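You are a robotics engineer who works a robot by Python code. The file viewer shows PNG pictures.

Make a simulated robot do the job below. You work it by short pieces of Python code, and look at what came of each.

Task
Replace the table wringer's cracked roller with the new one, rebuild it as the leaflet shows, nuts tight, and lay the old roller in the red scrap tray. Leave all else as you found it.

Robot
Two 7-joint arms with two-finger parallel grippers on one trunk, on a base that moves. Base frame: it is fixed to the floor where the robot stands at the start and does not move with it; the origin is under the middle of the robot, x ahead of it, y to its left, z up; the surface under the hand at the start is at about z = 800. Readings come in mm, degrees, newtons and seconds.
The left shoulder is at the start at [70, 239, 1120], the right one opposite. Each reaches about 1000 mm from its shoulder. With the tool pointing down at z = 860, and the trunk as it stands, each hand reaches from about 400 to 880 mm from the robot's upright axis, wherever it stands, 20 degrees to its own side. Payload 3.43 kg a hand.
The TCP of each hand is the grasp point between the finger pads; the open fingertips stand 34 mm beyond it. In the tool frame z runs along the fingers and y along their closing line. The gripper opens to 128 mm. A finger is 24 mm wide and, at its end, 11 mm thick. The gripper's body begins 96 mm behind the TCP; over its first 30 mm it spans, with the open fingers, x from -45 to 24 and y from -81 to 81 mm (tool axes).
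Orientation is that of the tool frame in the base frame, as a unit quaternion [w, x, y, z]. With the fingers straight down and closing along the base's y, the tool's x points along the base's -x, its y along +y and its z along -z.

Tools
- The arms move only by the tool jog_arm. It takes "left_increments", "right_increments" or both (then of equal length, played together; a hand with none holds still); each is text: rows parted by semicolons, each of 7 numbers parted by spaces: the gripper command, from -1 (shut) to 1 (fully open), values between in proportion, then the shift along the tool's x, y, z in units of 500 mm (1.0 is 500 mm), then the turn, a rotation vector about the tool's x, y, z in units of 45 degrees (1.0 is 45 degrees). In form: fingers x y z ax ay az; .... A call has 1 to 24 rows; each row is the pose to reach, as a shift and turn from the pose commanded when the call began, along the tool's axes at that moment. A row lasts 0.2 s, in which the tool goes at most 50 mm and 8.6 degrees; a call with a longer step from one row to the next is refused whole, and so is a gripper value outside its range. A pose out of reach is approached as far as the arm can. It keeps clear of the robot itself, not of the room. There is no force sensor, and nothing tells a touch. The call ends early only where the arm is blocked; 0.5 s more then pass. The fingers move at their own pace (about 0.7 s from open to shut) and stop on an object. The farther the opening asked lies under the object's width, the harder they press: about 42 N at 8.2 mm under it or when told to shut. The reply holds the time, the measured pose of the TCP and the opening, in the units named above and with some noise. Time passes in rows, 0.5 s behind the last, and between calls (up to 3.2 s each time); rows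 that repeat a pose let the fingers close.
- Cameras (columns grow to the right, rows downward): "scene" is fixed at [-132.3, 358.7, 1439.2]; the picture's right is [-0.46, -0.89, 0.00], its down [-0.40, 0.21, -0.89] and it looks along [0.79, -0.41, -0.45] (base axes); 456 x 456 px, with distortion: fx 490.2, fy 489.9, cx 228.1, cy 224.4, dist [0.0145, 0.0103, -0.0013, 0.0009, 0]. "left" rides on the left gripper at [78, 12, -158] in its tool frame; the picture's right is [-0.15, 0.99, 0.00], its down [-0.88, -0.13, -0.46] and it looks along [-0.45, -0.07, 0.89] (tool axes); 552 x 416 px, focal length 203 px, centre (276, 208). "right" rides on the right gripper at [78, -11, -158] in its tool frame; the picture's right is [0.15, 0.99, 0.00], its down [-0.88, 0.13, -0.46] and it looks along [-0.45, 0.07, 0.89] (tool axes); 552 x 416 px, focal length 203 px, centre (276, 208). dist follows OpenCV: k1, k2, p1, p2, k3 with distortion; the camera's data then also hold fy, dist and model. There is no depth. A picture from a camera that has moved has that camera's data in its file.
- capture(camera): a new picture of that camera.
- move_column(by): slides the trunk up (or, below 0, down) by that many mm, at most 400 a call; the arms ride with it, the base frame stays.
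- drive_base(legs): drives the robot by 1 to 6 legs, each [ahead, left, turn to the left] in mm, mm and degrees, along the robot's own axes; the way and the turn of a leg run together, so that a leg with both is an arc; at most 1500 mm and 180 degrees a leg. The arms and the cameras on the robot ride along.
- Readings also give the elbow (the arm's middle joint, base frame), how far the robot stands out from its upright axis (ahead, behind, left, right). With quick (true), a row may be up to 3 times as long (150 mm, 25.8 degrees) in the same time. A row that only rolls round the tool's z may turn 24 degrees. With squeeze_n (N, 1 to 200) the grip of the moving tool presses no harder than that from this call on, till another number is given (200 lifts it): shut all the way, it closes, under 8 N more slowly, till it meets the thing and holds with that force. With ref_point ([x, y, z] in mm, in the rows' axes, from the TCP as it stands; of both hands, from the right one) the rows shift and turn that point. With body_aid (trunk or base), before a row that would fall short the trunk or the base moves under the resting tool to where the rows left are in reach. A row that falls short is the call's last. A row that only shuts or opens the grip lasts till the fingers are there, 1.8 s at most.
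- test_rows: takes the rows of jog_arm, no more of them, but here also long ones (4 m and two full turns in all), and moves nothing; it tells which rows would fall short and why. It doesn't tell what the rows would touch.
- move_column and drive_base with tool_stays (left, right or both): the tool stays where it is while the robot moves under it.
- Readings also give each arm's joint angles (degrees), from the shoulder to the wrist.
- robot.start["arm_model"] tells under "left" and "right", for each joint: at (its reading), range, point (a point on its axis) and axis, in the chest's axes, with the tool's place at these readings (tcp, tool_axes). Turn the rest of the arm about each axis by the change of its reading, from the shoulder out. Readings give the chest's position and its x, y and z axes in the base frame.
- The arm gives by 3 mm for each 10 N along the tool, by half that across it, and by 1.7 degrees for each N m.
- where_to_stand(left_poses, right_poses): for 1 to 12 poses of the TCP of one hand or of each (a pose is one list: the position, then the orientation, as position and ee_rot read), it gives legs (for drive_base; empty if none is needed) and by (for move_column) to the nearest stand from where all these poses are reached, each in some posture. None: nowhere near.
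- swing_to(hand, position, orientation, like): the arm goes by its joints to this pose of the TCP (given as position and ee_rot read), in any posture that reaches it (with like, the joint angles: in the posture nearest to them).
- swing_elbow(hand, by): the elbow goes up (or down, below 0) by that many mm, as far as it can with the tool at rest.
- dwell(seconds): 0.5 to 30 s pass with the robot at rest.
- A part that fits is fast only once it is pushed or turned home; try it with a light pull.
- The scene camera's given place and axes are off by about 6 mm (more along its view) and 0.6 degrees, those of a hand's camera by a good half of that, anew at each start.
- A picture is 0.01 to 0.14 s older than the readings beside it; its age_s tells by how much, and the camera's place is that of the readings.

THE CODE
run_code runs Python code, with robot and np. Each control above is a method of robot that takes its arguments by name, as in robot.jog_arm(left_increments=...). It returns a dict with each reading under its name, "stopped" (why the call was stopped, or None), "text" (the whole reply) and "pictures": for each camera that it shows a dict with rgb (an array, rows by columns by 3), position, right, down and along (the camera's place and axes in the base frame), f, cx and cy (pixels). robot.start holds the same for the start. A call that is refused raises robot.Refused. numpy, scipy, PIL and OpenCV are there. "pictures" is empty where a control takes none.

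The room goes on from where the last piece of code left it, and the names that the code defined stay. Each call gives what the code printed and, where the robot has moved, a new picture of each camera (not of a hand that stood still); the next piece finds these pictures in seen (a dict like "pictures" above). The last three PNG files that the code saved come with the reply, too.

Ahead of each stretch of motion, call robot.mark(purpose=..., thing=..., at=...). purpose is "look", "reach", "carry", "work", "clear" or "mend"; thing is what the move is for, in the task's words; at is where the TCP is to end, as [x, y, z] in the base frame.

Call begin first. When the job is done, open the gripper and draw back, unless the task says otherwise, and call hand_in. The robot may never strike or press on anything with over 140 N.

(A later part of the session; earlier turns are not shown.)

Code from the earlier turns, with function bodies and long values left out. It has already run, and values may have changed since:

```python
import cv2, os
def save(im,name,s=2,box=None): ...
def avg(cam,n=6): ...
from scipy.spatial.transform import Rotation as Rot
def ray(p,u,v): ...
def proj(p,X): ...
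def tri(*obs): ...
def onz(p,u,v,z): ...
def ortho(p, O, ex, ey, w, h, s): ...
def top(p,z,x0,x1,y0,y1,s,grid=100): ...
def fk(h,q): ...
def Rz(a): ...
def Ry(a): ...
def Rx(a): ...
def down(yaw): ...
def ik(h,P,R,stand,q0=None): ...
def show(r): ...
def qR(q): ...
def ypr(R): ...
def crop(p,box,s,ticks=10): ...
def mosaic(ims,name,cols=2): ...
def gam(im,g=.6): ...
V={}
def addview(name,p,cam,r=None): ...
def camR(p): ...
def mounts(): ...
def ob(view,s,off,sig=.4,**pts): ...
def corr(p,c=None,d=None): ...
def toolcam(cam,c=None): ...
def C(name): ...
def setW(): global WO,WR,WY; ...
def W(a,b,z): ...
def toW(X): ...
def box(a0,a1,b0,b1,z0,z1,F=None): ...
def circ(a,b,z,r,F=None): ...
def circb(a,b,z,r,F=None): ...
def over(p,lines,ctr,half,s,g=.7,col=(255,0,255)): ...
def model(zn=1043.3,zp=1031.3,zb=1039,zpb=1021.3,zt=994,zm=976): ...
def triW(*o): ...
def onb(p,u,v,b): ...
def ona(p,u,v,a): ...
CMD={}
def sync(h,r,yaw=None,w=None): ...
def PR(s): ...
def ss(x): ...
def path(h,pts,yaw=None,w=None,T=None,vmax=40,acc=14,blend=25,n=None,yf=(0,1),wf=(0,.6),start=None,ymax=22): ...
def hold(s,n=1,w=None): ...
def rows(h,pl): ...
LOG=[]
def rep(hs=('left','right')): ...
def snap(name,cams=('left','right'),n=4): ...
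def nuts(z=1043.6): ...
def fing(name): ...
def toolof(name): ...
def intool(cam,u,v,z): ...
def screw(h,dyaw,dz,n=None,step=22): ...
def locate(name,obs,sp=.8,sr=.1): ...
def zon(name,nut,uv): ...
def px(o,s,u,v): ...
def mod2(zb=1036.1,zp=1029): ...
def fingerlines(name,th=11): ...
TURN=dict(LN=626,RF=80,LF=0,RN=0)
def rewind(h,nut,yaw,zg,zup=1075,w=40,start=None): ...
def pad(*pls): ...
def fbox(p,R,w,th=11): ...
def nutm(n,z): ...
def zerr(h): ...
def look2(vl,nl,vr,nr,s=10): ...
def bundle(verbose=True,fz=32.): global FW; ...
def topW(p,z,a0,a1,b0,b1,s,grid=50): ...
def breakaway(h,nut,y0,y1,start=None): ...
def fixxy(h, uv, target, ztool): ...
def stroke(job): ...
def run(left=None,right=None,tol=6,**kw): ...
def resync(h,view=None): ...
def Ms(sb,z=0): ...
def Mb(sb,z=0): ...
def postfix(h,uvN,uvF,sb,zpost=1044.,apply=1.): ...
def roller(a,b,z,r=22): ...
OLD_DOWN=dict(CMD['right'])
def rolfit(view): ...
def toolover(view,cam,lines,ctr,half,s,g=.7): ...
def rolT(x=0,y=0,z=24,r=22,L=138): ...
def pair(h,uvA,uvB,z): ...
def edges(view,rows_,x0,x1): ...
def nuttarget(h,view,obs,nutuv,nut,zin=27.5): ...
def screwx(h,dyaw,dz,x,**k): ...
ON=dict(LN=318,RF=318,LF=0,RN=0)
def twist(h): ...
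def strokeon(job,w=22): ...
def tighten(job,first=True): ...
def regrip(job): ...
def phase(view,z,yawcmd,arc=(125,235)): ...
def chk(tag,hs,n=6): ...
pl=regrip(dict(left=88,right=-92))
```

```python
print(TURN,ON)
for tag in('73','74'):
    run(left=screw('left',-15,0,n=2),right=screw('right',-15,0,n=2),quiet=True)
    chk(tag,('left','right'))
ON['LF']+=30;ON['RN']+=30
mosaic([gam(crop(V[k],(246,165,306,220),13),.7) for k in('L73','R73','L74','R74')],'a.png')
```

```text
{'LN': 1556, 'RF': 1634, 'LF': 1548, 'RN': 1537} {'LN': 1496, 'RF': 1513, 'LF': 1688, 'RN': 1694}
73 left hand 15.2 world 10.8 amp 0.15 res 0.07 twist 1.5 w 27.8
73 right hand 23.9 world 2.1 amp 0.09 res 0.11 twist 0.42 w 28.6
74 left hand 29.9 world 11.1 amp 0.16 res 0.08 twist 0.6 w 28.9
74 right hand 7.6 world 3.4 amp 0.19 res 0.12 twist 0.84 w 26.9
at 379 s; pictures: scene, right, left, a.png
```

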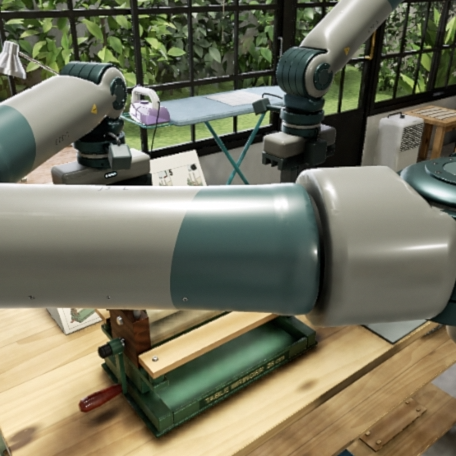

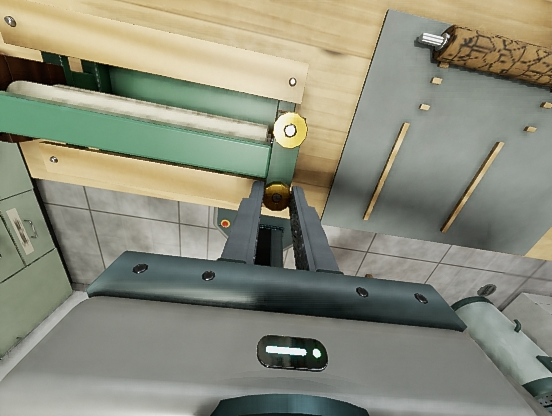

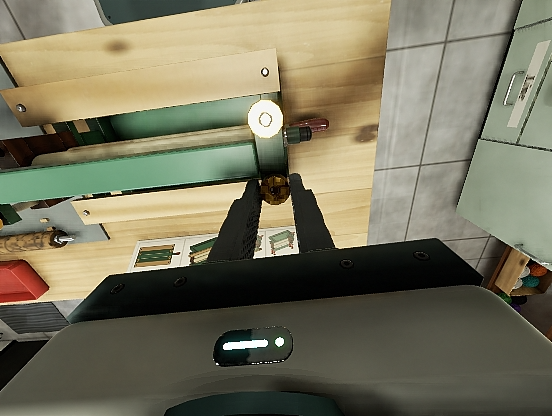

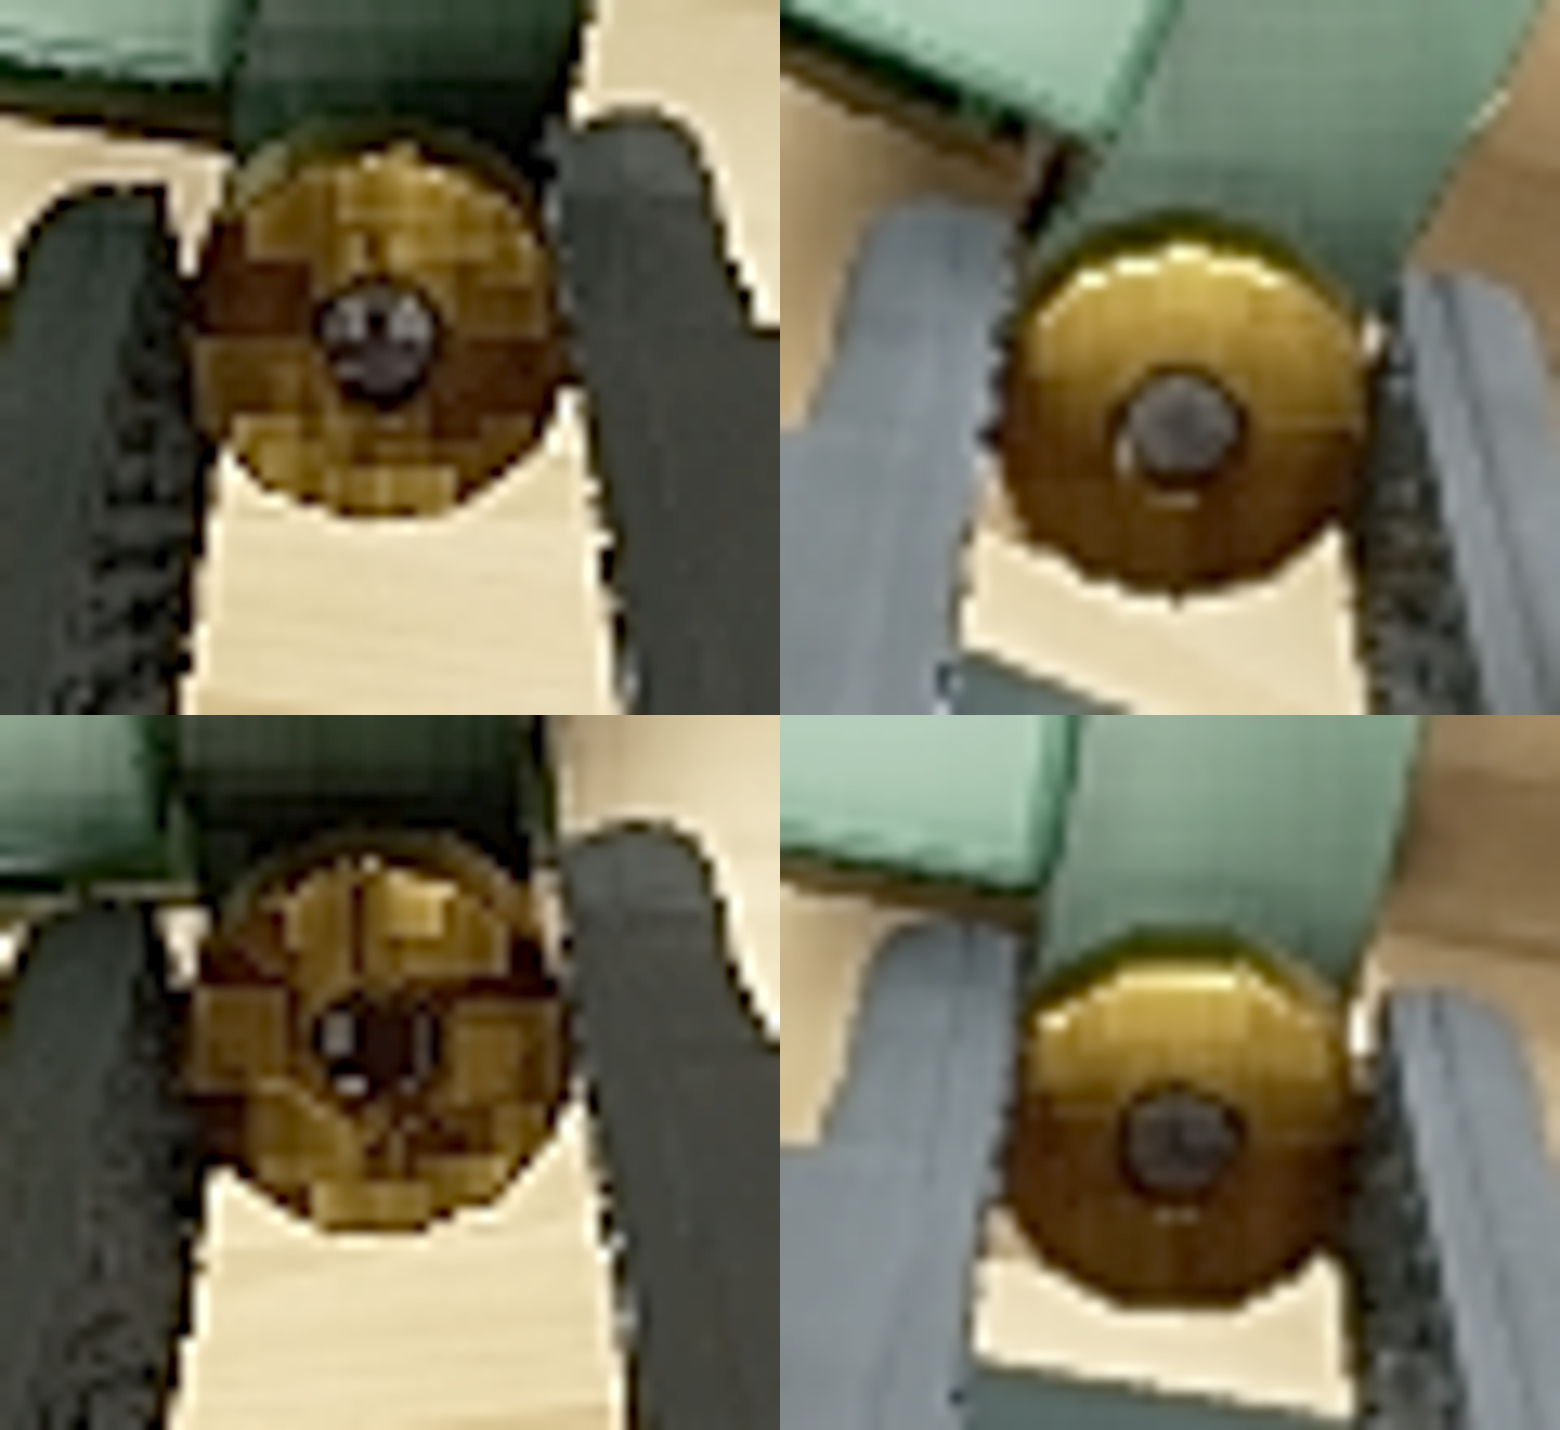

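```python
for s in 'LR':
    for n in list(range(52,57))+list(range(63,75)):
        k=s+str(n);p,R=toolof(k);y=ypr(R)[0];y2=ypr(V[k]['tR'])[0]
        print(k,'yaw %.1f %.1f'%(y,y2),'w',V[k]['w'],phase(k,24.,y2) if p[2]<1073 else '')
import re
for t in LOG[-45:]:
    g=lambda n:re.search(n+r': (.*)',t).group(1)
    o=[g('clock')]
    for h in('left','right'):
        o+=[toW(eval(g(h+'_position'))).round(0).tolist(),round(ypr(qR(eval(g(h+'_ee_rot'))))[0],1),g(h+'_grip_width')]
    print(*o)
```

```text
L52 yaw 164.5 164.4 w 28.4 hand 9.9 world 4.5 amp 0.16 res 0.08
L53 yaw 144.4 144.3 w 28.4 hand 9.7 world 14.5 amp 0.15 res 0.06
L54 yaw 112.8 112.8 w 28.5 hand 10.3 world 12.5 amp 0.08 res 0.10
L55 yaw 174.0 174.0 w 26.9 hand 10.1 world 14.0 amp 0.15 res 0.10
L56 yaw 129.0 129.1 w 26.9 hand 24.6 world 14.5 amp 0.19 res 0.10
L63 yaw 87.9 87.9 w 28.5 
L64 yaw 11.2 11.3 w 28.7 hand 23.2 world 18.1 amp 0.12 res 0.11
L65 yaw 86.0 85.9 w 28.8 hand 7.5 world 18.4 amp 0.15 res 0.06
L66 yaw 41.2 41.2 w 27.2 hand 27.0 world 14.2 amp 0.21 res 0.09
L67 yaw 26.3 26.2 w 27.1 hand 23.9 world 2.3 amp 0.19 res 0.06
L68 yaw 11.4 11.4 w 27.1 hand 22.8 world 18.6 amp 0.23 res 0.05
L69 yaw 26.6 26.7 w 27.2 hand 6.6 world 20.1 amp 0.28 res 0.07
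L70 yaw 12.2 12.2 w 27.0 hand 4.5 world 7.7 amp 0.27 res 0.06
L71 yaw 56.6 56.7 w 27.0 hand 18.9 world 7.9 amp 0.20 res 0.09
L72 yaw 42.3 42.3 w 27.1 hand 19.5 world 22.8 amp 0.19 res 0.08
L73 yaw 27.5 27.5 w 27.8 hand 15.2 world 12.3 amp 0.15 res 0.07
L74 yaw 11.6 11.6 w 28.9 hand 29.9 world 11.7 amp 0.16 res 0.08
R52 yaw 164.7 164.7 w 28.8 hand 16.0 world 28.7 amp 0.17 res 0.11
R53 yaw 144.6 144.6 w 28.8 hand 9.9 world 14.8 amp 0.22 res 0.10
R54 yaw 112.7 112.7 w 27.0 hand 25.2 world 27.5 amp 0.22 res 0.08
R55 yaw 172.2 172.2 w 28.3 hand 25.1 world 27.1 amp 0.12 res 0.09
R56 yaw 127.4 127.3 w 28.6 hand 9.4 world 27.9 amp 0.11 res 0.12
R63 yaw -91.8 -91.9 w 27.2 
R64 yaw -168.8 -168.9 w 27.1 hand 22.5 world 18.6 amp 0.27 res 0.07
R65 yaw -93.8 -93.9 w 28.7 hand 4.8 world 21.3 amp 0.17 res 0.11
R66 yaw -138.5 -138.5 w 28.7 hand 9.1 world 2.3 amp 0.17 res 0.08
R67 yaw -153.6 -153.8 w 28.7 hand 8.7 world 17.5 amp 0.24 res 0.07
R68 yaw -168.5 -168.6 w 28.7 hand 9.7 world 1.6 amp 0.21 res 0.06
R69 yaw -152.7 -152.7 w 26.5 hand 4.8 world 22.4 amp 0.26 res 0.06
R70 yaw -167.8 -167.7 w 27.0 hand 6.8 world 5.5 amp 0.19 res 0.06
R71 yaw -123.3 -123.4 w 26.9 hand 21.3 world 5.3 amp 0.18 res 0.08
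R72 yaw -138.1 -138.2 w 28.6 hand 8.7 world 3.1 amp 0.17 res 0.10
R73 yaw -153.5 -153.7 w 28.6 hand 23.9 world 2.5 amp 0.09 res 0.11
R74 yaw -168.1 -168.2 w 26.9 hand 7.6 world 4.2 amp 0.19 res 0.12
243.3 [-2.0, 265.0, 1110.0] 99.7 28.7 [0.0, -0.0, 1052.0] -80.1 31.7
249.0 [-32.0, 161.0, 1091.0] -72.3 28.7 [-75.0, -341.0, 876.0] 59.7 43.8
254.2 [-33.0, 158.0, 1080.0] -72.3 28.7 [31.0, -160.0, 1093.0] 78.1 26.7
256.0 [-33.0, 158.0, 1080.0] -72.3 28.7 [32.0, -158.0, 1081.0] 78.1 26.7
260.2 [-31.0, 159.0, 1079.0] -29.9 28.7 [31.0, -158.0, 1079.0] 120.0 26.7
260.9 [-31.0, 159.0, 1079.0] -30.1 28.7 [31.0, -159.0, 1079.0] 120.0 26.7
266.0 [-33.0, 160.0, 1077.0] -71.9 28.8 [30.0, -160.0, 1079.0] 78.1 27.2
269.7 [-32.0, 160.0, 1076.0] -31.2 28.8 [31.0, -160.0, 1078.0] 118.7 27.2
274.3 [-32.0, 158.0, 1079.0] -72.2 28.7 [32.0, -161.0, 1080.0] 78.1 27.2
278.1 [-32.0, 158.0, 1077.0] -31.4 28.7 [32.0, -161.0, 1077.0] 118.7 27.2
282.5 [-32.0, 159.0, 1077.0] -72.0 28.7 [32.0, -161.0, 1079.0] 78.2 27.1
286.3 [-33.0, 159.0, 1077.0] -31.3 28.5 [31.0, -161.0, 1078.0] 118.9 27.1
290.6 [-33.0, 159.0, 1077.0] -71.9 28.9 [31.0, -161.0, 1078.0] -72.0 28.3
292.7 [-34.0, 159.0, 1076.0] -170.9 28.9 [32.0, -160.0, 1076.0] -171.1 28.3
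296.9 [-32.0, 158.0, 1069.0] 112.2 26.7 [32.0, -161.0, 1069.0] 112.3 28.2
300.2 [-32.0, 159.0, 1069.0] 164.4 28.4 [33.0, -161.0, 1071.0] 164.7 28.8
301.3 [-32.0, 159.0, 1069.0] 144.3 28.4 [33.0, -161.0, 1071.0] 144.6 28.8
302.5 [-32.0, 159.0, 1068.0] 112.8 28.5 [32.0, -162.0, 1069.0] 112.7 27.0
304.9 [-32.0, 160.0, 1068.0] 174.0 26.9 [33.0, -160.0, 1070.0] 172.2 28.3
306.9 [-32.0, 160.0, 1068.0] 129.1 26.9 [32.0, -161.0, 1070.0] 127.3 28.6
312.9 [-76.0, 299.0, 868.0] -80.1 43.2 [-126.0, -339.0, 874.0] 60.0 43.6
315.0 [-75.0, 301.0, 842.0] -80.2 27.1 [-125.0, -338.0, 848.0] 60.0 28.7
318.3 [31.0, 160.0, 1090.0] -70.0 27.1 [-32.0, -160.0, 1090.0] 88.1 28.7
319.7 [31.0, 159.0, 1079.0] -70.0 27.1 [-33.0, -161.0, 1078.0] 88.1 28.7
323.8 [31.0, 160.0, 1078.0] -27.9 27.1 [-32.0, -161.0, 1076.0] 129.9 28.6
324.5 [31.0, 160.0, 1078.0] -27.9 27.1 [-32.0, -161.0, 1076.0] 129.8 28.6
329.1 [32.0, 159.0, 1078.0] -70.0 27.1 [-31.0, -160.0, 1078.0] 88.2 28.4
332.9 [32.0, 160.0, 1075.0] -28.5 27.1 [-32.0, -160.0, 1076.0] 127.7 27.2
337.3 [32.0, 159.0, 1078.0] -70.2 27.1 [-32.0, -160.0, 1078.0] 88.4 27.2
341.0 [32.0, 160.0, 1077.0] -28.4 27.1 [-32.0, -160.0, 1076.0] 127.9 27.2
345.3 [31.0, 160.0, 1077.0] -69.8 27.1 [-31.0, -161.0, 1078.0] 88.2 27.2
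349.1 [31.0, 160.0, 1075.0] -28.1 27.1 [-33.0, -161.0, 1077.0] 127.8 27.2
353.7 [32.0, 160.0, 1078.0] -132.1 28.5 [-32.0, -160.0, 1077.0] 48.2 27.2
355.8 [30.0, 158.0, 1076.0] 87.9 28.5 [-32.0, -162.0, 1076.0] -91.9 27.2
359.8 [30.0, 159.0, 1068.0] 11.3 28.7 [-33.0, -159.0, 1069.0] -168.9 27.1
362.2 [30.0, 159.0, 1068.0] 85.9 28.8 [-32.0, -161.0, 1070.0] -93.9 28.7
363.9 [30.0, 160.0, 1068.0] 41.2 27.2 [-32.0, -161.0, 1070.0] -138.5 28.7
365.3 [30.0, 160.0, 1068.0] 26.2 27.1 [-32.0, -161.0, 1070.0] -153.8 28.7
366.7 [30.0, 160.0, 1068.0] 11.4 27.1 [-31.0, -161.0, 1070.0] -168.6 28.7
370.7 [31.0, 160.0, 1070.0] 26.7 27.2 [-32.0, -161.0, 1070.0] -152.7 26.5
371.6 [31.0, 160.0, 1070.0] 12.2 27.0 [-31.0, -160.0, 1070.0] -167.7 27.0
375.7 [30.0, 159.0, 1070.0] 56.7 27.0 [-31.0, -160.0, 1070.0] -123.4 26.9
376.8 [31.0, 159.0, 1070.0] 42.3 27.1 [-31.0, -159.0, 1070.0] -138.2 28.6
377.8 [31.0, 160.0, 1070.0] 27.5 27.8 [-31.0, -160.0, 1070.0] -153.7 28.6
378.7 [32.0, 160.0, 1069.0] 11.6 28.9 [-31.0, -160.0, 1070.0] -168.2 26.9
at 379 s; pictures: none, as the robot has not moved
```

```python
robot.mark(purpose='reach',thing='the first two nuts, to go over them once more',at=W(-32,160,1069.5).tolist())
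pl=hold(CMD['left'],1,w=38);pl+=path('left',[W(32,160,1094),W(-32,160,1094),W(-32,160,1069.5)],yaw=174,start=pl[-1],blend=9,n=10,yf=(.05,.9))
pr=hold(CMD['right'],1,w=38);pr+=path('right',[W(-32,-160,1094),W(32,-160,1094),W(32,-160,1069.5)],yaw=-202,start=pr[-1],blend=9,n=len(pl)-1,yf=(.3,.75))
for a,b in zip(pl,pr): print(toW(a['p']).round(0),round(a['yaw']),toW(b['p']).round(0),round(b['yaw']))
run(left=pl,right=pr,test=True)
```

```text
[  32.  160. 1070.] 11 [ -32. -160. 1070.] -169
[  32.  160. 1071.] 12 [ -32. -160. 1071.] -169
[  32.  160. 1077.] 23 [ -32. -160. 1077.] -169
[  32.  160. 1085.] 44 [ -32. -160. 1085.] -169
[  25.  160. 1094.] 66 [ -25. -160. 1094.] -171
[   9.  160. 1094.] 88 [  -9. -160. 1094.] -179
[  -9.  160. 1094.] 109 [   9. -160. 1094.] -187
[ -25.  160. 1094.] 131 [  25. -160. 1094.] -196
[ -32.  160. 1085.] 153 [  32. -160. 1085.] -202
[ -32.  160. 1077.] 169 [  32. -160. 1077.] -202
[ -32.  160. 1071.] 174 [  32. -160. 1071.] -202
[ -32.  160. 1070.] 174 [  32. -160. 1070.] -202
12 every row is in reach
at 379 s; pictures: scene
```

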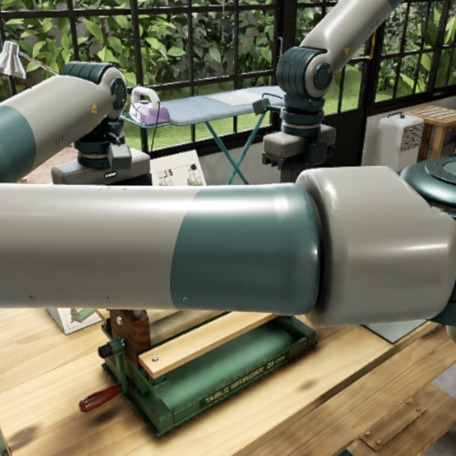

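```python
run(left=pl+hold(pl[-1],1)+hold(pl[-1],2,w=0),right=pr+hold(pr[-1],1)+hold(pr[-1],2,w=0))
chk('75',('left','right'))
robot.mark(purpose='work',thing='tighten the first two nuts',at=W(-32,160,1069.5).tolist())
run(left=screw('left',-15,0,n=2),right=screw('right',-15,0,n=2),quiet=True)
chk('76',('left','right'))
mosaic([gam(crop(V[k],(246,165,306,220),13),.7) for k in('L75','R75','L76','R76')],'a.png')
```

```text
left t 382.5 W [ -31.   159.6 1068.5] err [ 1.  -0.4 -1. ] yaw 174.0 rerr [-0.06, 0.25, -0.07] w 26.9 q [90, 65, -80, 128, -84, 97, 47]
right t 382.5 W [  33.6 -161.2 1069.4] err [ 1.6 -1.2 -0.1] yaw -202.0 rerr [-0.0, 0.0, -0.01] w 26.9 q [126, 6, -128, 105, -57, 54, 108]
75 left hand 9.8 world 14.2 amp 0.14 res 0.08 twist -0.1 w 26.9
75 right hand 5.9 world 2.1 amp 0.08 res 0.10 twist 0.05 w 26.9
76 left hand 24.6 world 14.4 amp 0.06 res 0.08 twist 1.08 w 28.5
76 right hand 29.2 world 23.8 amp 0.13 res 0.12 twist 1.12 w 28.4
at 384 s; pictures: scene, right, left, a.png
```

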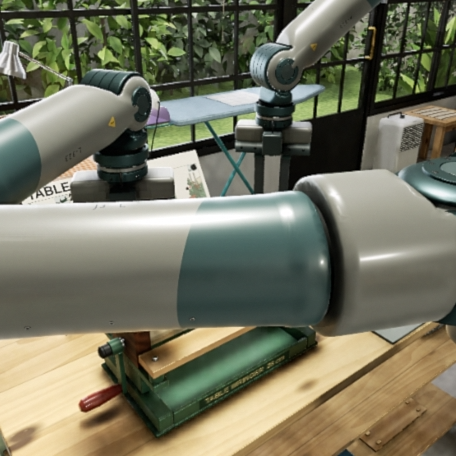

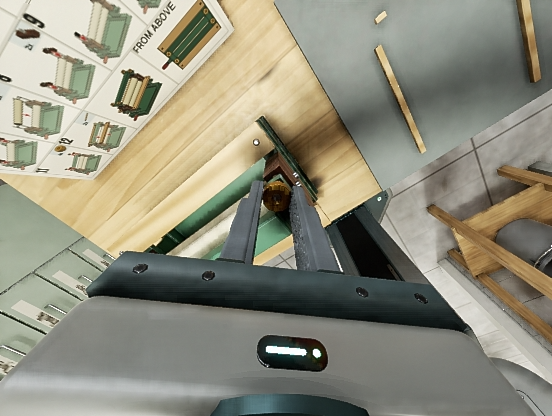

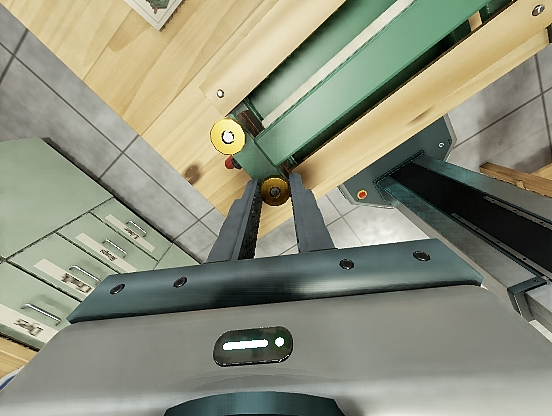

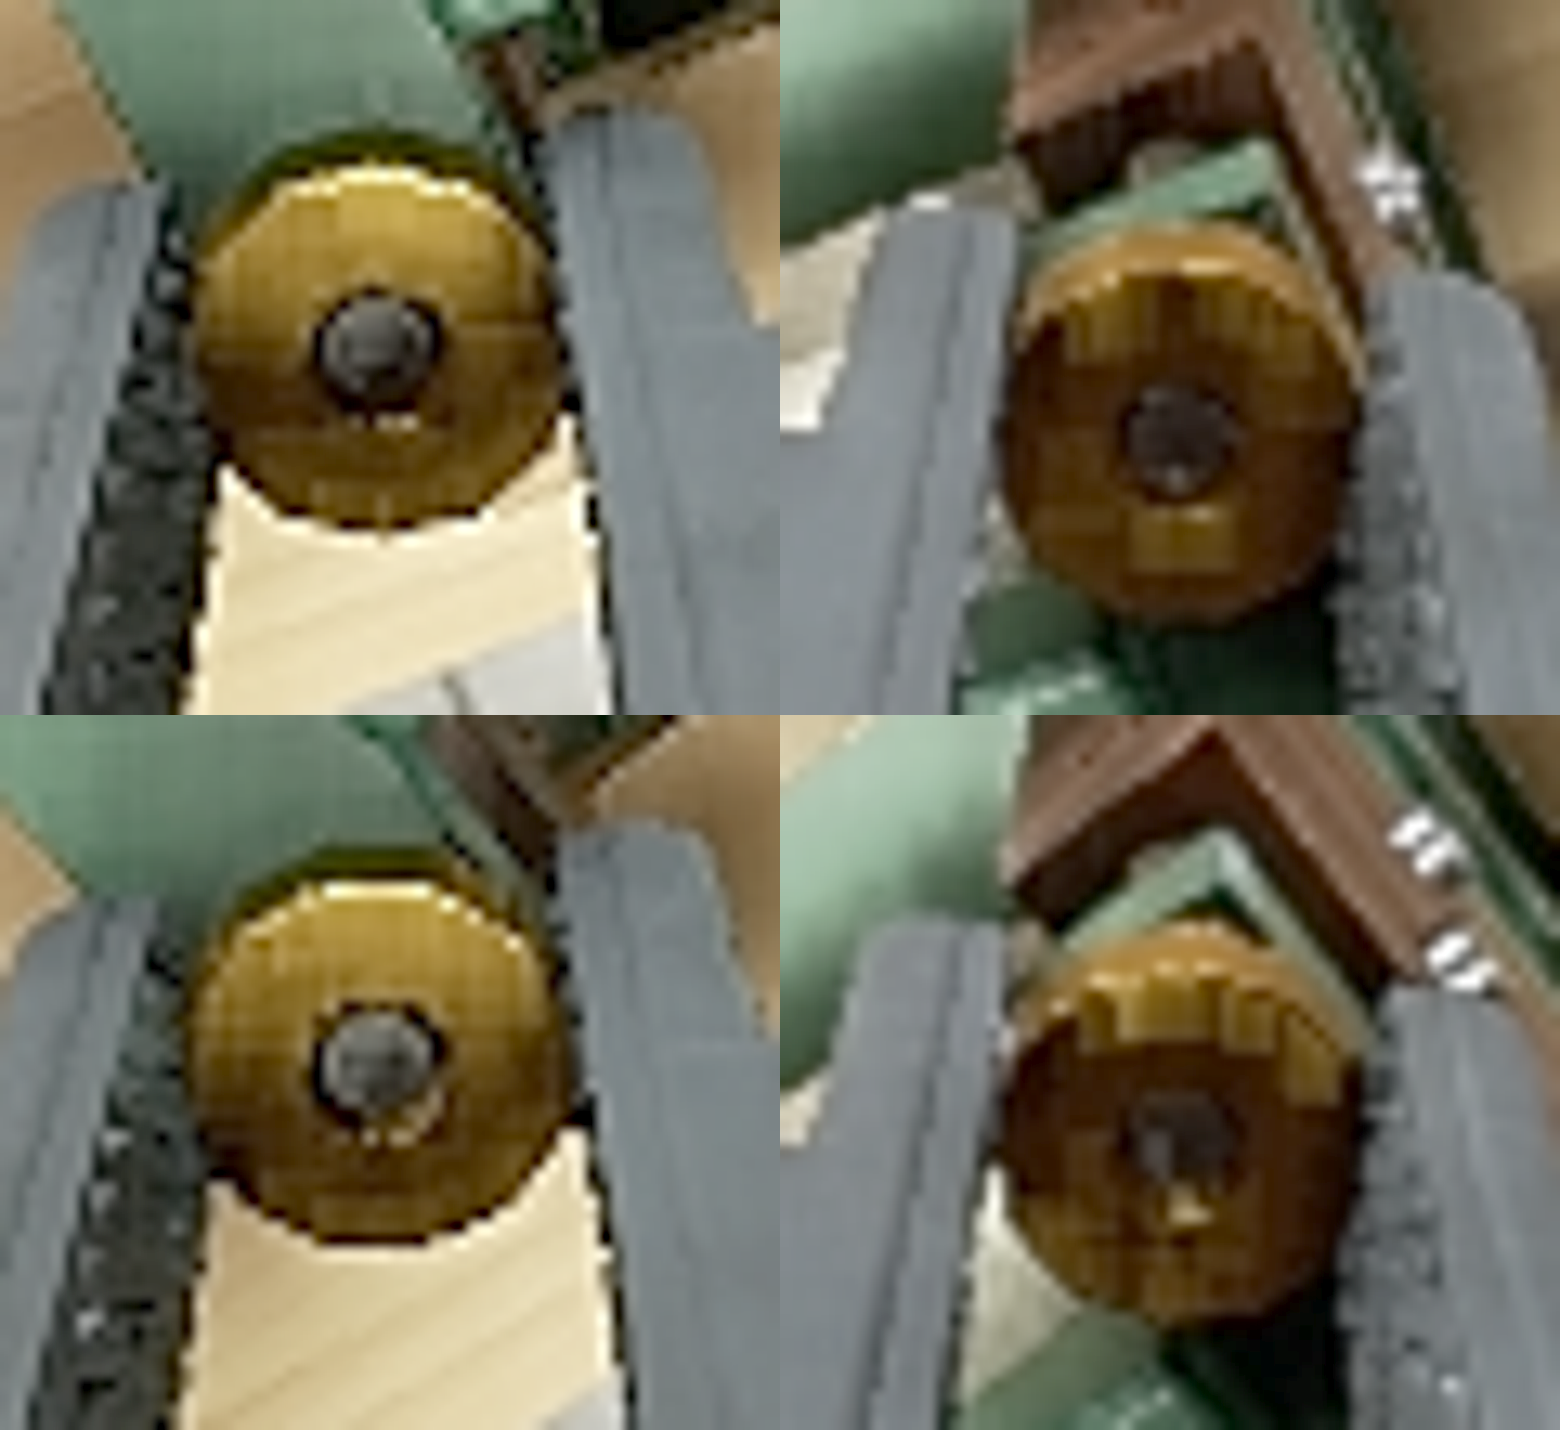

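```python
print(OLD_DOWN, toW(OLD_DOWN['p']) if isinstance(OLD_DOWN,dict) else '')
cand=[]
tc=np.array([W(a,b,838) for a in(243,355) for b in(-552,-960)])
for k in V:
    try:
        p=C(k);uv=proj(p,tc);H,Wd=p['rgb'].shape[:2]
        d=(tc-p['position'])@p['along']
        ok=(d>0)&(uv[:,0]>0)&(uv[:,0]<Wd)&(uv[:,1]>0)&(uv[:,1]<(H if p['cam']=='scene' else 270))
        if ok.sum()>=3: cand.append(k);print(k,ok.sum(),toW(p['position']).round(0),uv.round(0).tolist())
    except Exception as e: print(k,e)
```

```text
{'p': array([ 785.5, -441.9,  853.5]), 'yaw': np.float64(-80.03493848407257), 'T': array([[ 1., -0., -0.],
       [-0.,  1., -0.],
       [-0.,  0.,  1.]]), 'w': np.float64(0.0)} [ 183.5 -524.5  853.5]
S 4 [-586.  417. 1436.] [[320.0, 217.0], [406.0, 184.0], [292.0, 204.0], [378.0, 174.0]]
R1 4 [ -77. -334. 1378.] [[189.0, 211.0], [44.0, 193.0], [190.0, 241.0], [57.0, 226.0]]
S1 4 [-586.  417. 1436.] [[320.0, 217.0], [406.0, 184.0], [292.0, 204.0], [378.0, 174.0]]
S12 4 [-586.  417. 1436.] [[320.0, 217.0], [406.0, 184.0], [292.0, 204.0], [378.0, 174.0]]
S17 4 [-586.  417. 1436.] [[320.0, 217.0], [406.0, 184.0], [292.0, 204.0], [378.0, 174.0]]
S22 4 [-586.  417. 1436.] [[320.0, 217.0], [406.0, 184.0], [292.0, 204.0], [378.0, 174.0]]
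S24 4 [-586.  417. 1436.] [[320.0, 217.0], [406.0, 184.0], [292.0, 204.0], [378.0, 174.0]]
S46 4 [-586.  417. 1436.] [[320.0, 217.0], [406.0, 184.0], [292.0, 204.0], [378.0, 174.0]]
at 384 s; pictures: none, as the robot has not moved
```

```python
def drawW(view,box,s,polys,col=(0,255,255)):
    p=C(view);im=crop(p,box,s).copy()
    for poly in polys:
        uv=proj(p,np.array([W(*q) for q in poly]));uv=((uv-[box[0],box[1]])*s).astype(np.int32)
        cv2.polylines(im,[uv.reshape(-1,1,2)],False,col,1)
    return im
def rect(a0,a1,b0,b1,z): return [(a0,b0,z),(a1,b0,z),(a1,b1,z),(a0,b1,z),(a0,b0,z)]
rim=[rect(243,355,-552,-960,838)]
mosaic([drawW('S',(280,155,430,245),10,rim),drawW('R1',(30,175,210,265),9,rim)],'a.png',1)
mosaic([topW(C('R1'),838,100,420,-1020,-300,2),topW(C('R72'),838,100,420,-1020,-300,2),topW(C('L74'),838,100,420,-1020,-300,2)],'b.png',1)
```

```text
at 384 s; pictures: a.png, b.png
```

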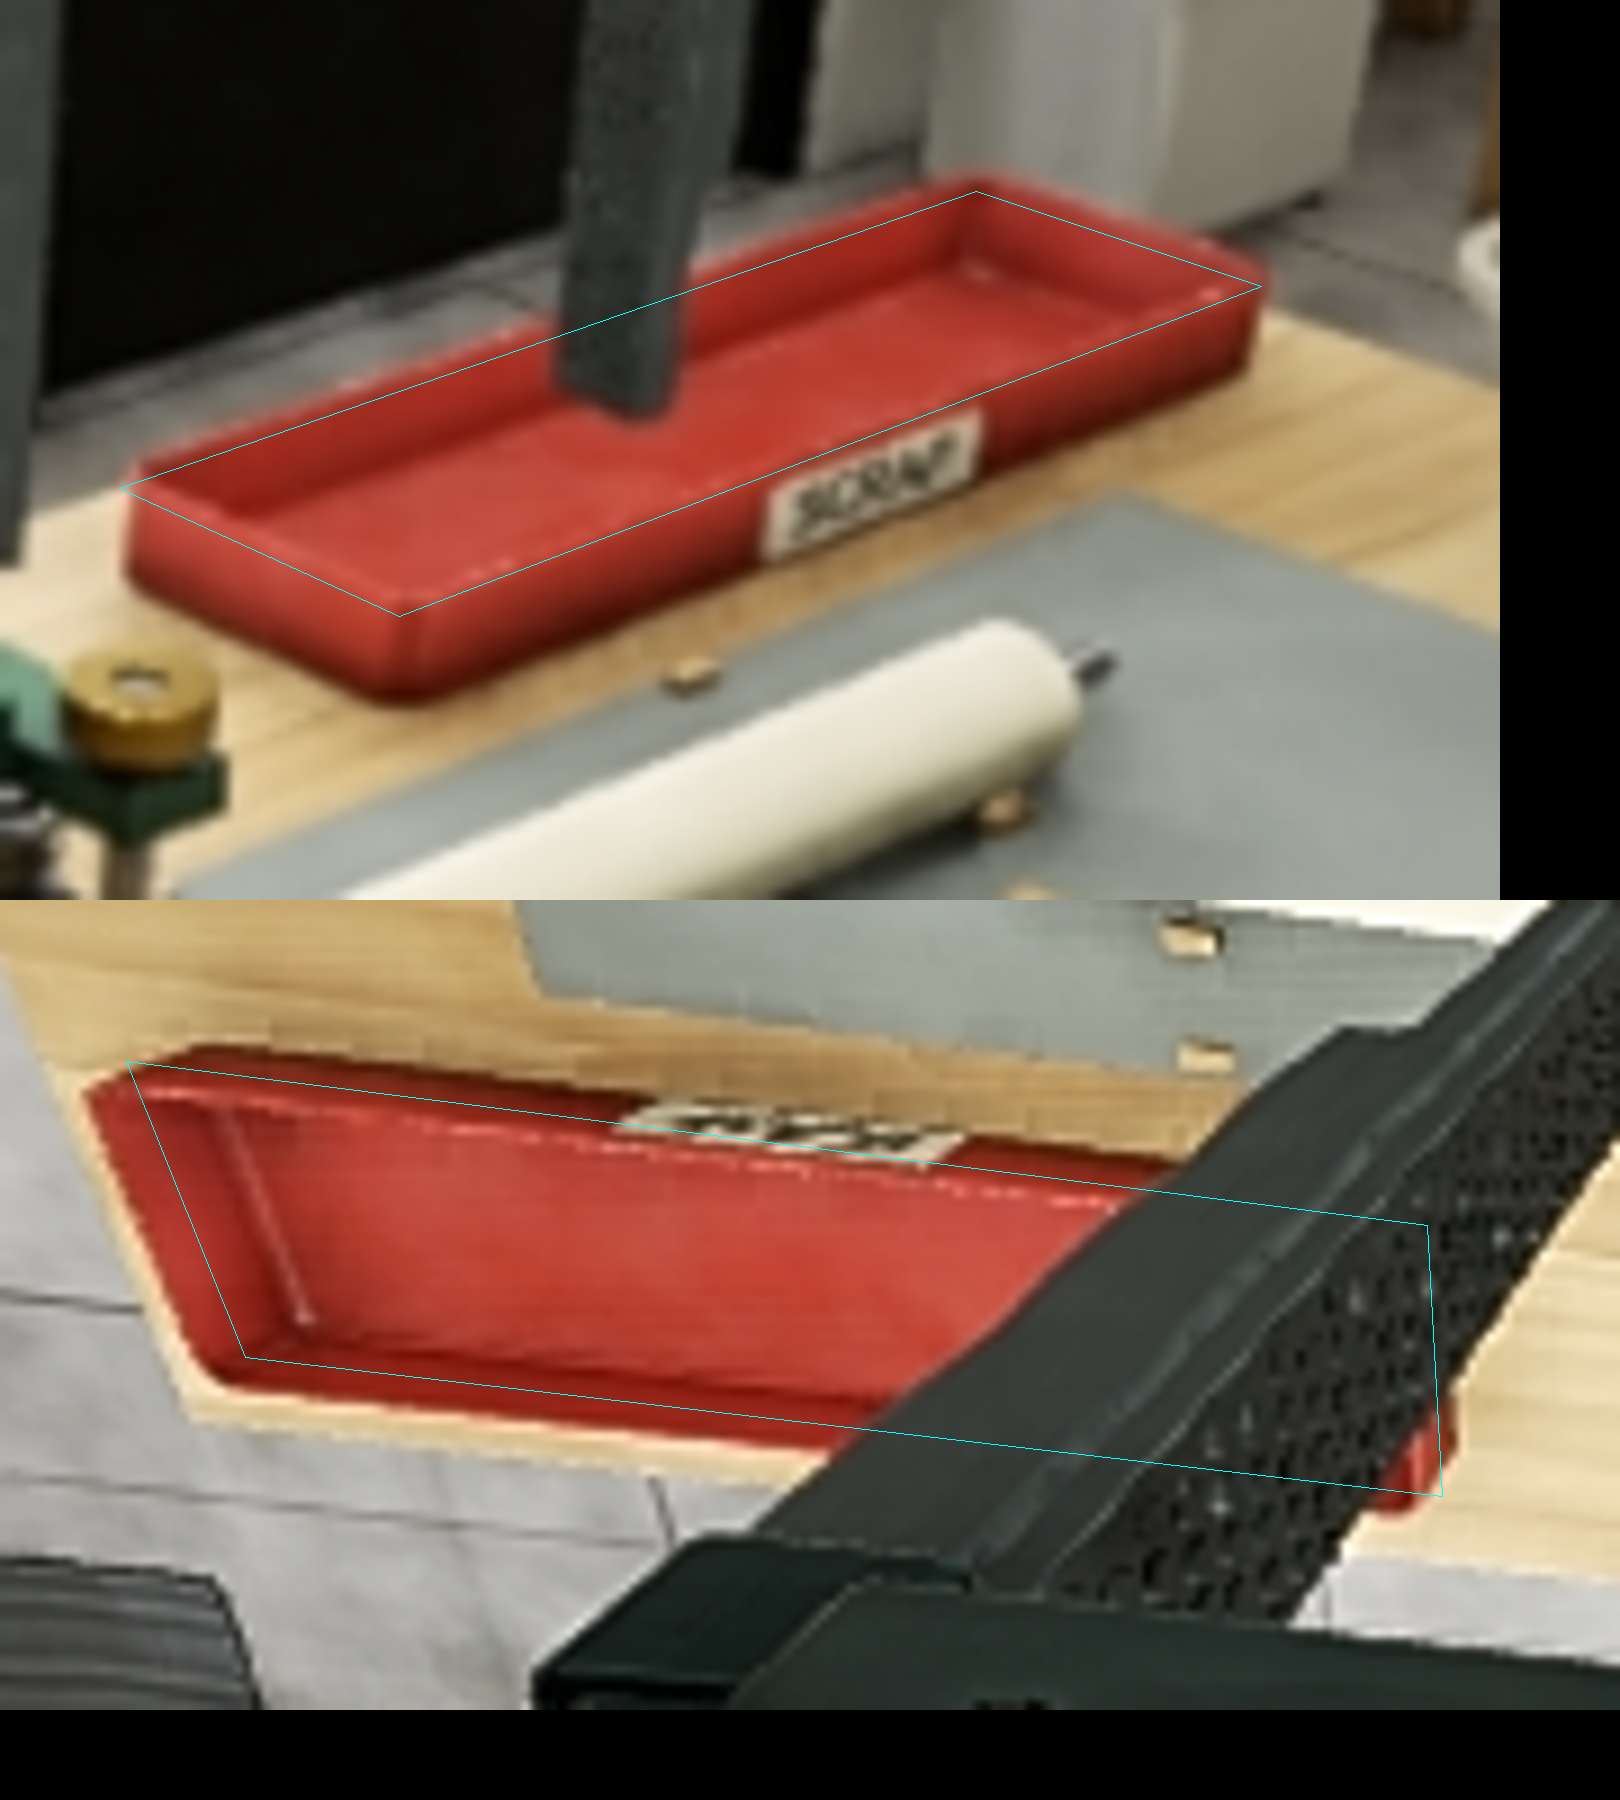

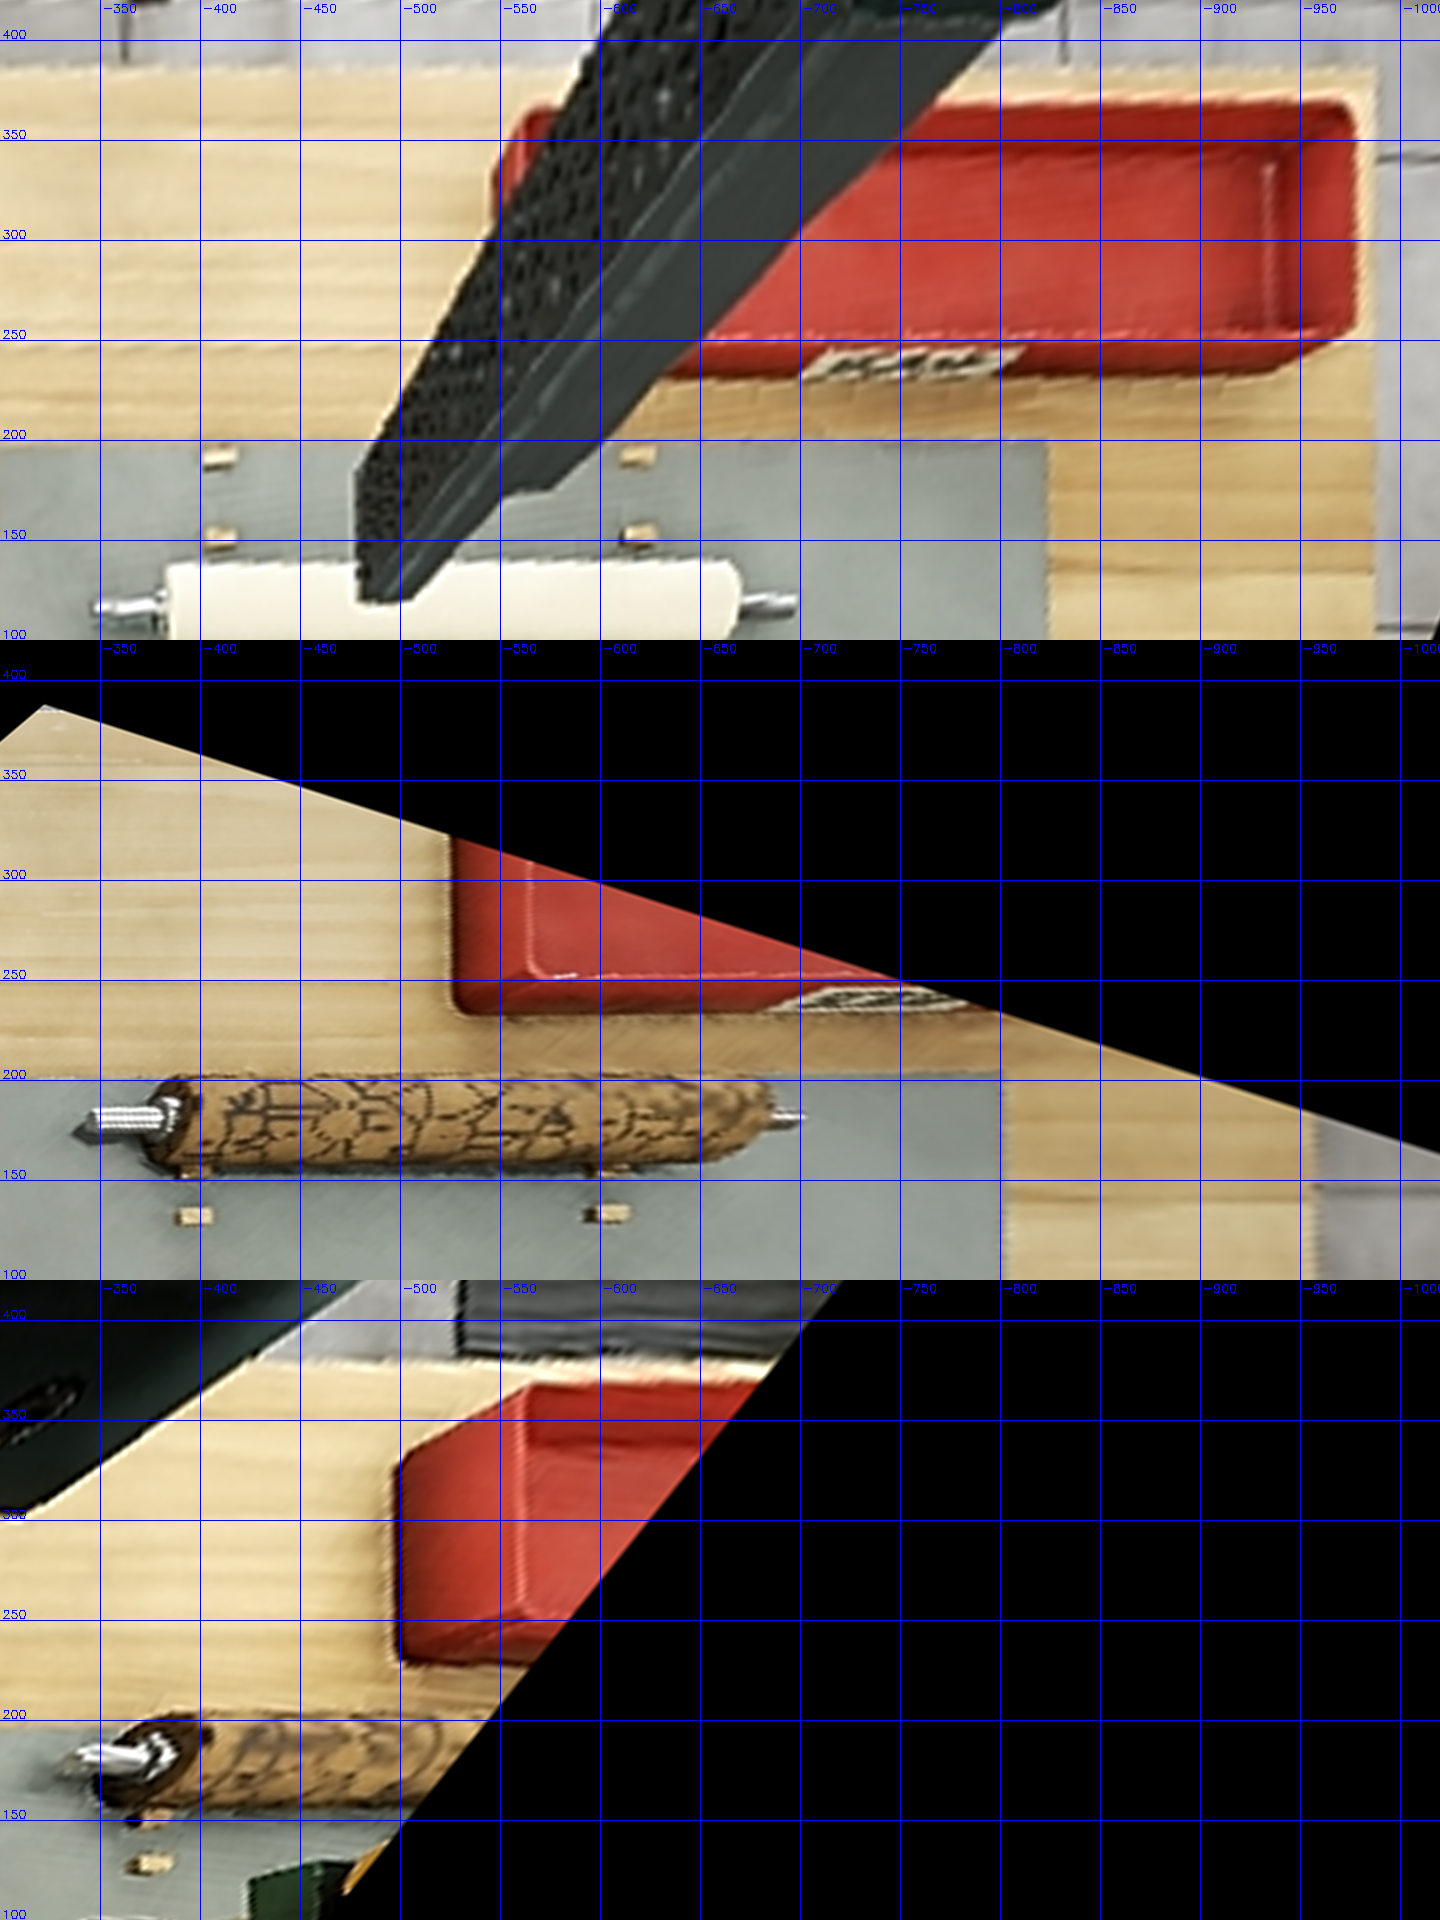

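```python
def tiltT(t): return (Rot.from_euler('z',WY,degrees=True)*Rot.from_euler('y',-t,degrees=True)*Rot.from_euler('z',-WY,degrees=True)).as_matrix()
Y=WY-90
s=hold(CMD['right'],1,w=38)
P1=s+path('right',[W(32,-160,1112),W(150,-450,1100),W(183.5,-524.5,905)],yaw=Y,w=54,start=s[-1],blend=[15,110],vmax=44,yf=(.15,.9),wf=(.3,.7))
for p in P1: print(toW(p['p']).round(0),round(p['yaw']),round(p['w']))
run(right=P1,test=True)
def rowsT(h,pl):
    return rows(h,pl)
for t in(0,6,10,14,18):
    T=tiltT(t);ax=W(305,-765,828);e=dict(p=ax-T@[0,0,-1]*26,yaw=Y,T=T,w=0)
    e2=dict(e,p=e['p']+[0,0,60])
    pl=[P1[3],P1[6],P1[9],P1[-1],e2,e]
    print(t,toW(e['p']).round(0),robot.test_rows(right_increments=rows('right',pl))['text'][:500])
```

```text
[  32. -160. 1070.] -217 38
[  32. -160. 1076.] -217 38
[  32. -160. 1095.] -217 38
[  40. -180. 1111.] -216 38
[  56. -219. 1110.] -209 38
[  72. -258. 1108.] -197 38
[  88. -297. 1106.] -183 41
[ 104. -336. 1105.] -168 44
[ 120. -375. 1101.] -154 46
[ 135. -413. 1089.] -140 48
[ 149. -445. 1066.] -126 51
[ 160. -471. 1035.] -111 54
[ 168. -489.  997.] -97 54
[ 174. -504.  959.] -86 54
[ 179. -515.  929.] -81 54
[ 182. -522.  911.] -80 54
[ 183. -524.  905.] -80 54
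17 every row is in reach
0 [ 305. -765.  854.] right hand would fall short: row 5, 6 (row 5: the arm is stretched; short by 67.0 mm and 0.0 degrees; no clear posture reaches the last pose from here; it does with the base 200.0 mm ahead and 0.0 to the left; with body_aid the robot looks for a place from which the rows are in reach)
6 [ 302. -765.  854.] right hand would fall short: row 5, 6 (row 5: the arm is stretched; short by 39.0 mm and 1.0 degrees; no clear posture reaches the last pose from here; it does with the base 71.0 mm ahead and -71.0 to the left; it does with the tool turned by [-17.0, -25.0, -2.0] degrees about the base axes; with body_aid the robot looks for a place from which the rows are in reach)
10 [ 300. -765.  854.] right hand would fall short: row 5, 6 (row 5: the arm is stretched; short by 18.0 mm and 1.0 degrees; no clear posture reaches the last pose from here; it does with the base 100.0 mm ahead and 0.0 to the left; it does with the tool turned by [5.0, -30.0, 0.0] degrees about the base axes; with body_aid the robot looks for a place from which the rows are in reach)
14 [ 299. -765.  853.] right hand would fall short: row 6 (row 6: the arm is stretched; short by 29.0 mm and 0.0 degrees; the last pose is in reach with the trunk moved by -50.0 mm; with body_aid the robot looks for a place from which the rows are in reach)
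18 [ 297. -765.  853.] every row is in reach
at 384 s; pictures: scene
```

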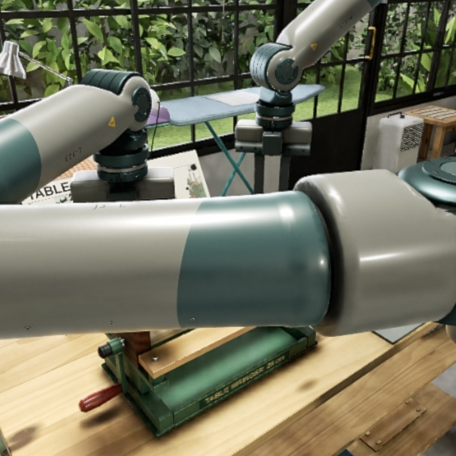

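```python
def leanT(t,f): return (Rot.from_euler('z',WY,degrees=True)*Rot.from_euler('y',-t,degrees=True)*Rot.from_euler('x',-f,degrees=True)*Rot.from_euler('z',-WY,degrees=True)).as_matrix()
def gp(a,b,z,t,f,d=24.5,up=0,w=0):
    T=leanT(t,f);return dict(p=W(a,b,z)-T@[0,0,-1]*d+[0,0,up],yaw=Y,T=T,w=w)
print((leanT(0,20)@[0,0,-1])@WR)
for t,f in((8,20),(10,20),(12,20),(8,28),(10,25),(12,25),(14,15)):
    pl=[P1[3],P1[6],P1[9],gp(183.5,-524.5,830,0,f,up=50),gp(183.5,-524.5,830,0,f),gp(311,-768,827,t,f,up=55),gp(311,-768,827,t,f)]
    print(t,f,robot.test_rows(right_increments=rows('right',pl))['text'][:230])
```

```text
[-0.  -0.3 -0.9]
8 20 right hand would fall short: row 7 (row 7: the arm is stretched; short by 23.0 mm and 0.0 degrees; the last pose is in reach with the trunk moved by -50.0 mm; with body_aid the robot looks for a place from which the rows are in re
10 20 every row is in reach
12 20 every row is in reach
8 28 every row is in reach
10 25 every row is in reach
12 25 every row is in reach
14 15 every row is in reach
at 384 s; pictures: scene
```

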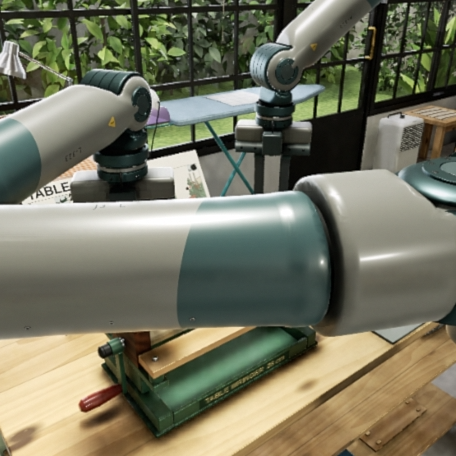

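```python
TI,LE=11,24
G=gp(183.5,-524.5,830,0,LE);H=dict(G,p=G['p']-leanT(0,LE)@[0,0,-1]*52)
s=hold(CMD['right'],1,w=38)
P1=s+path('right',[W(32,-160,1114),W(135,-400,1100),H['p']],yaw=Y,w=56,T=leanT(0,LE),start=s[-1],blend=[12,110],vmax=42,yf=(.2,.9),wf=(.3,.7))
s=hold(CMD['left'],1,w=38)
P2=s+path('left',[W(-32,160,1118),W(-125,265,1145)],yaw=175,w=80,start=s[-1],blend=14,vmax=36,yf=(.35,1),wf=(.4,1))
for p in P1: print(toW(p['p']).round(0),round(p['yaw']),round(p['w']))
robot.mark(purpose='reach',thing='the old roller',at=G['p'].tolist())
run(left=P2,right=P1)
snap('77')
p=C('R77')
mosaic([drawW('R77',(136,60,416,270),6,[[(183.5,-348,830),(183.5,-700,830)],rect(161.5,205.5,-383,-666,830),rect(253,368,-563,-977,839)])],'a.png',1)
```

```text
[  32. -160. 1070.] -217 38
[  32. -160. 1076.] -217 38
[  32. -160. 1094.] -217 38
[  38. -175. 1113.] -217 38
[  54. -211. 1111.] -215 38
[  70. -248. 1109.] -206 39
[  85. -284. 1107.] -191 41
[ 101. -320. 1103.] -176 44
[ 116. -355. 1094.] -161 47
[ 131. -388. 1076.] -145 50
[ 144. -415. 1051.] -130 53
[ 154. -437. 1019.] -115 55
[ 163. -454.  984.] -100 56
[ 171. -470.  950.] -87 56
[ 178. -483.  922.] -81 56
[ 182. -491.  905.] -80 56
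[ 183. -493.  900.] -80 56
left t 388.7 W [-124.8  264.1 1143.1] err [ 0.2 -0.9 -1.9] yaw 175.0 rerr [-0.34, 0.07, -0.27] w 80.4 q [96, 85, -72, 132, -73, 107, 35]
right t 388.7 W [ 184.2 -492.9  901.4] err [0.7 0.5 1.5] yaw -80.0 rerr [-0.01, -0.17, -0.23] w 56.1 q [97, 29, -126, 82, -94, 78, -36]
at 389 s; pictures: scene, right, left, a.png
```

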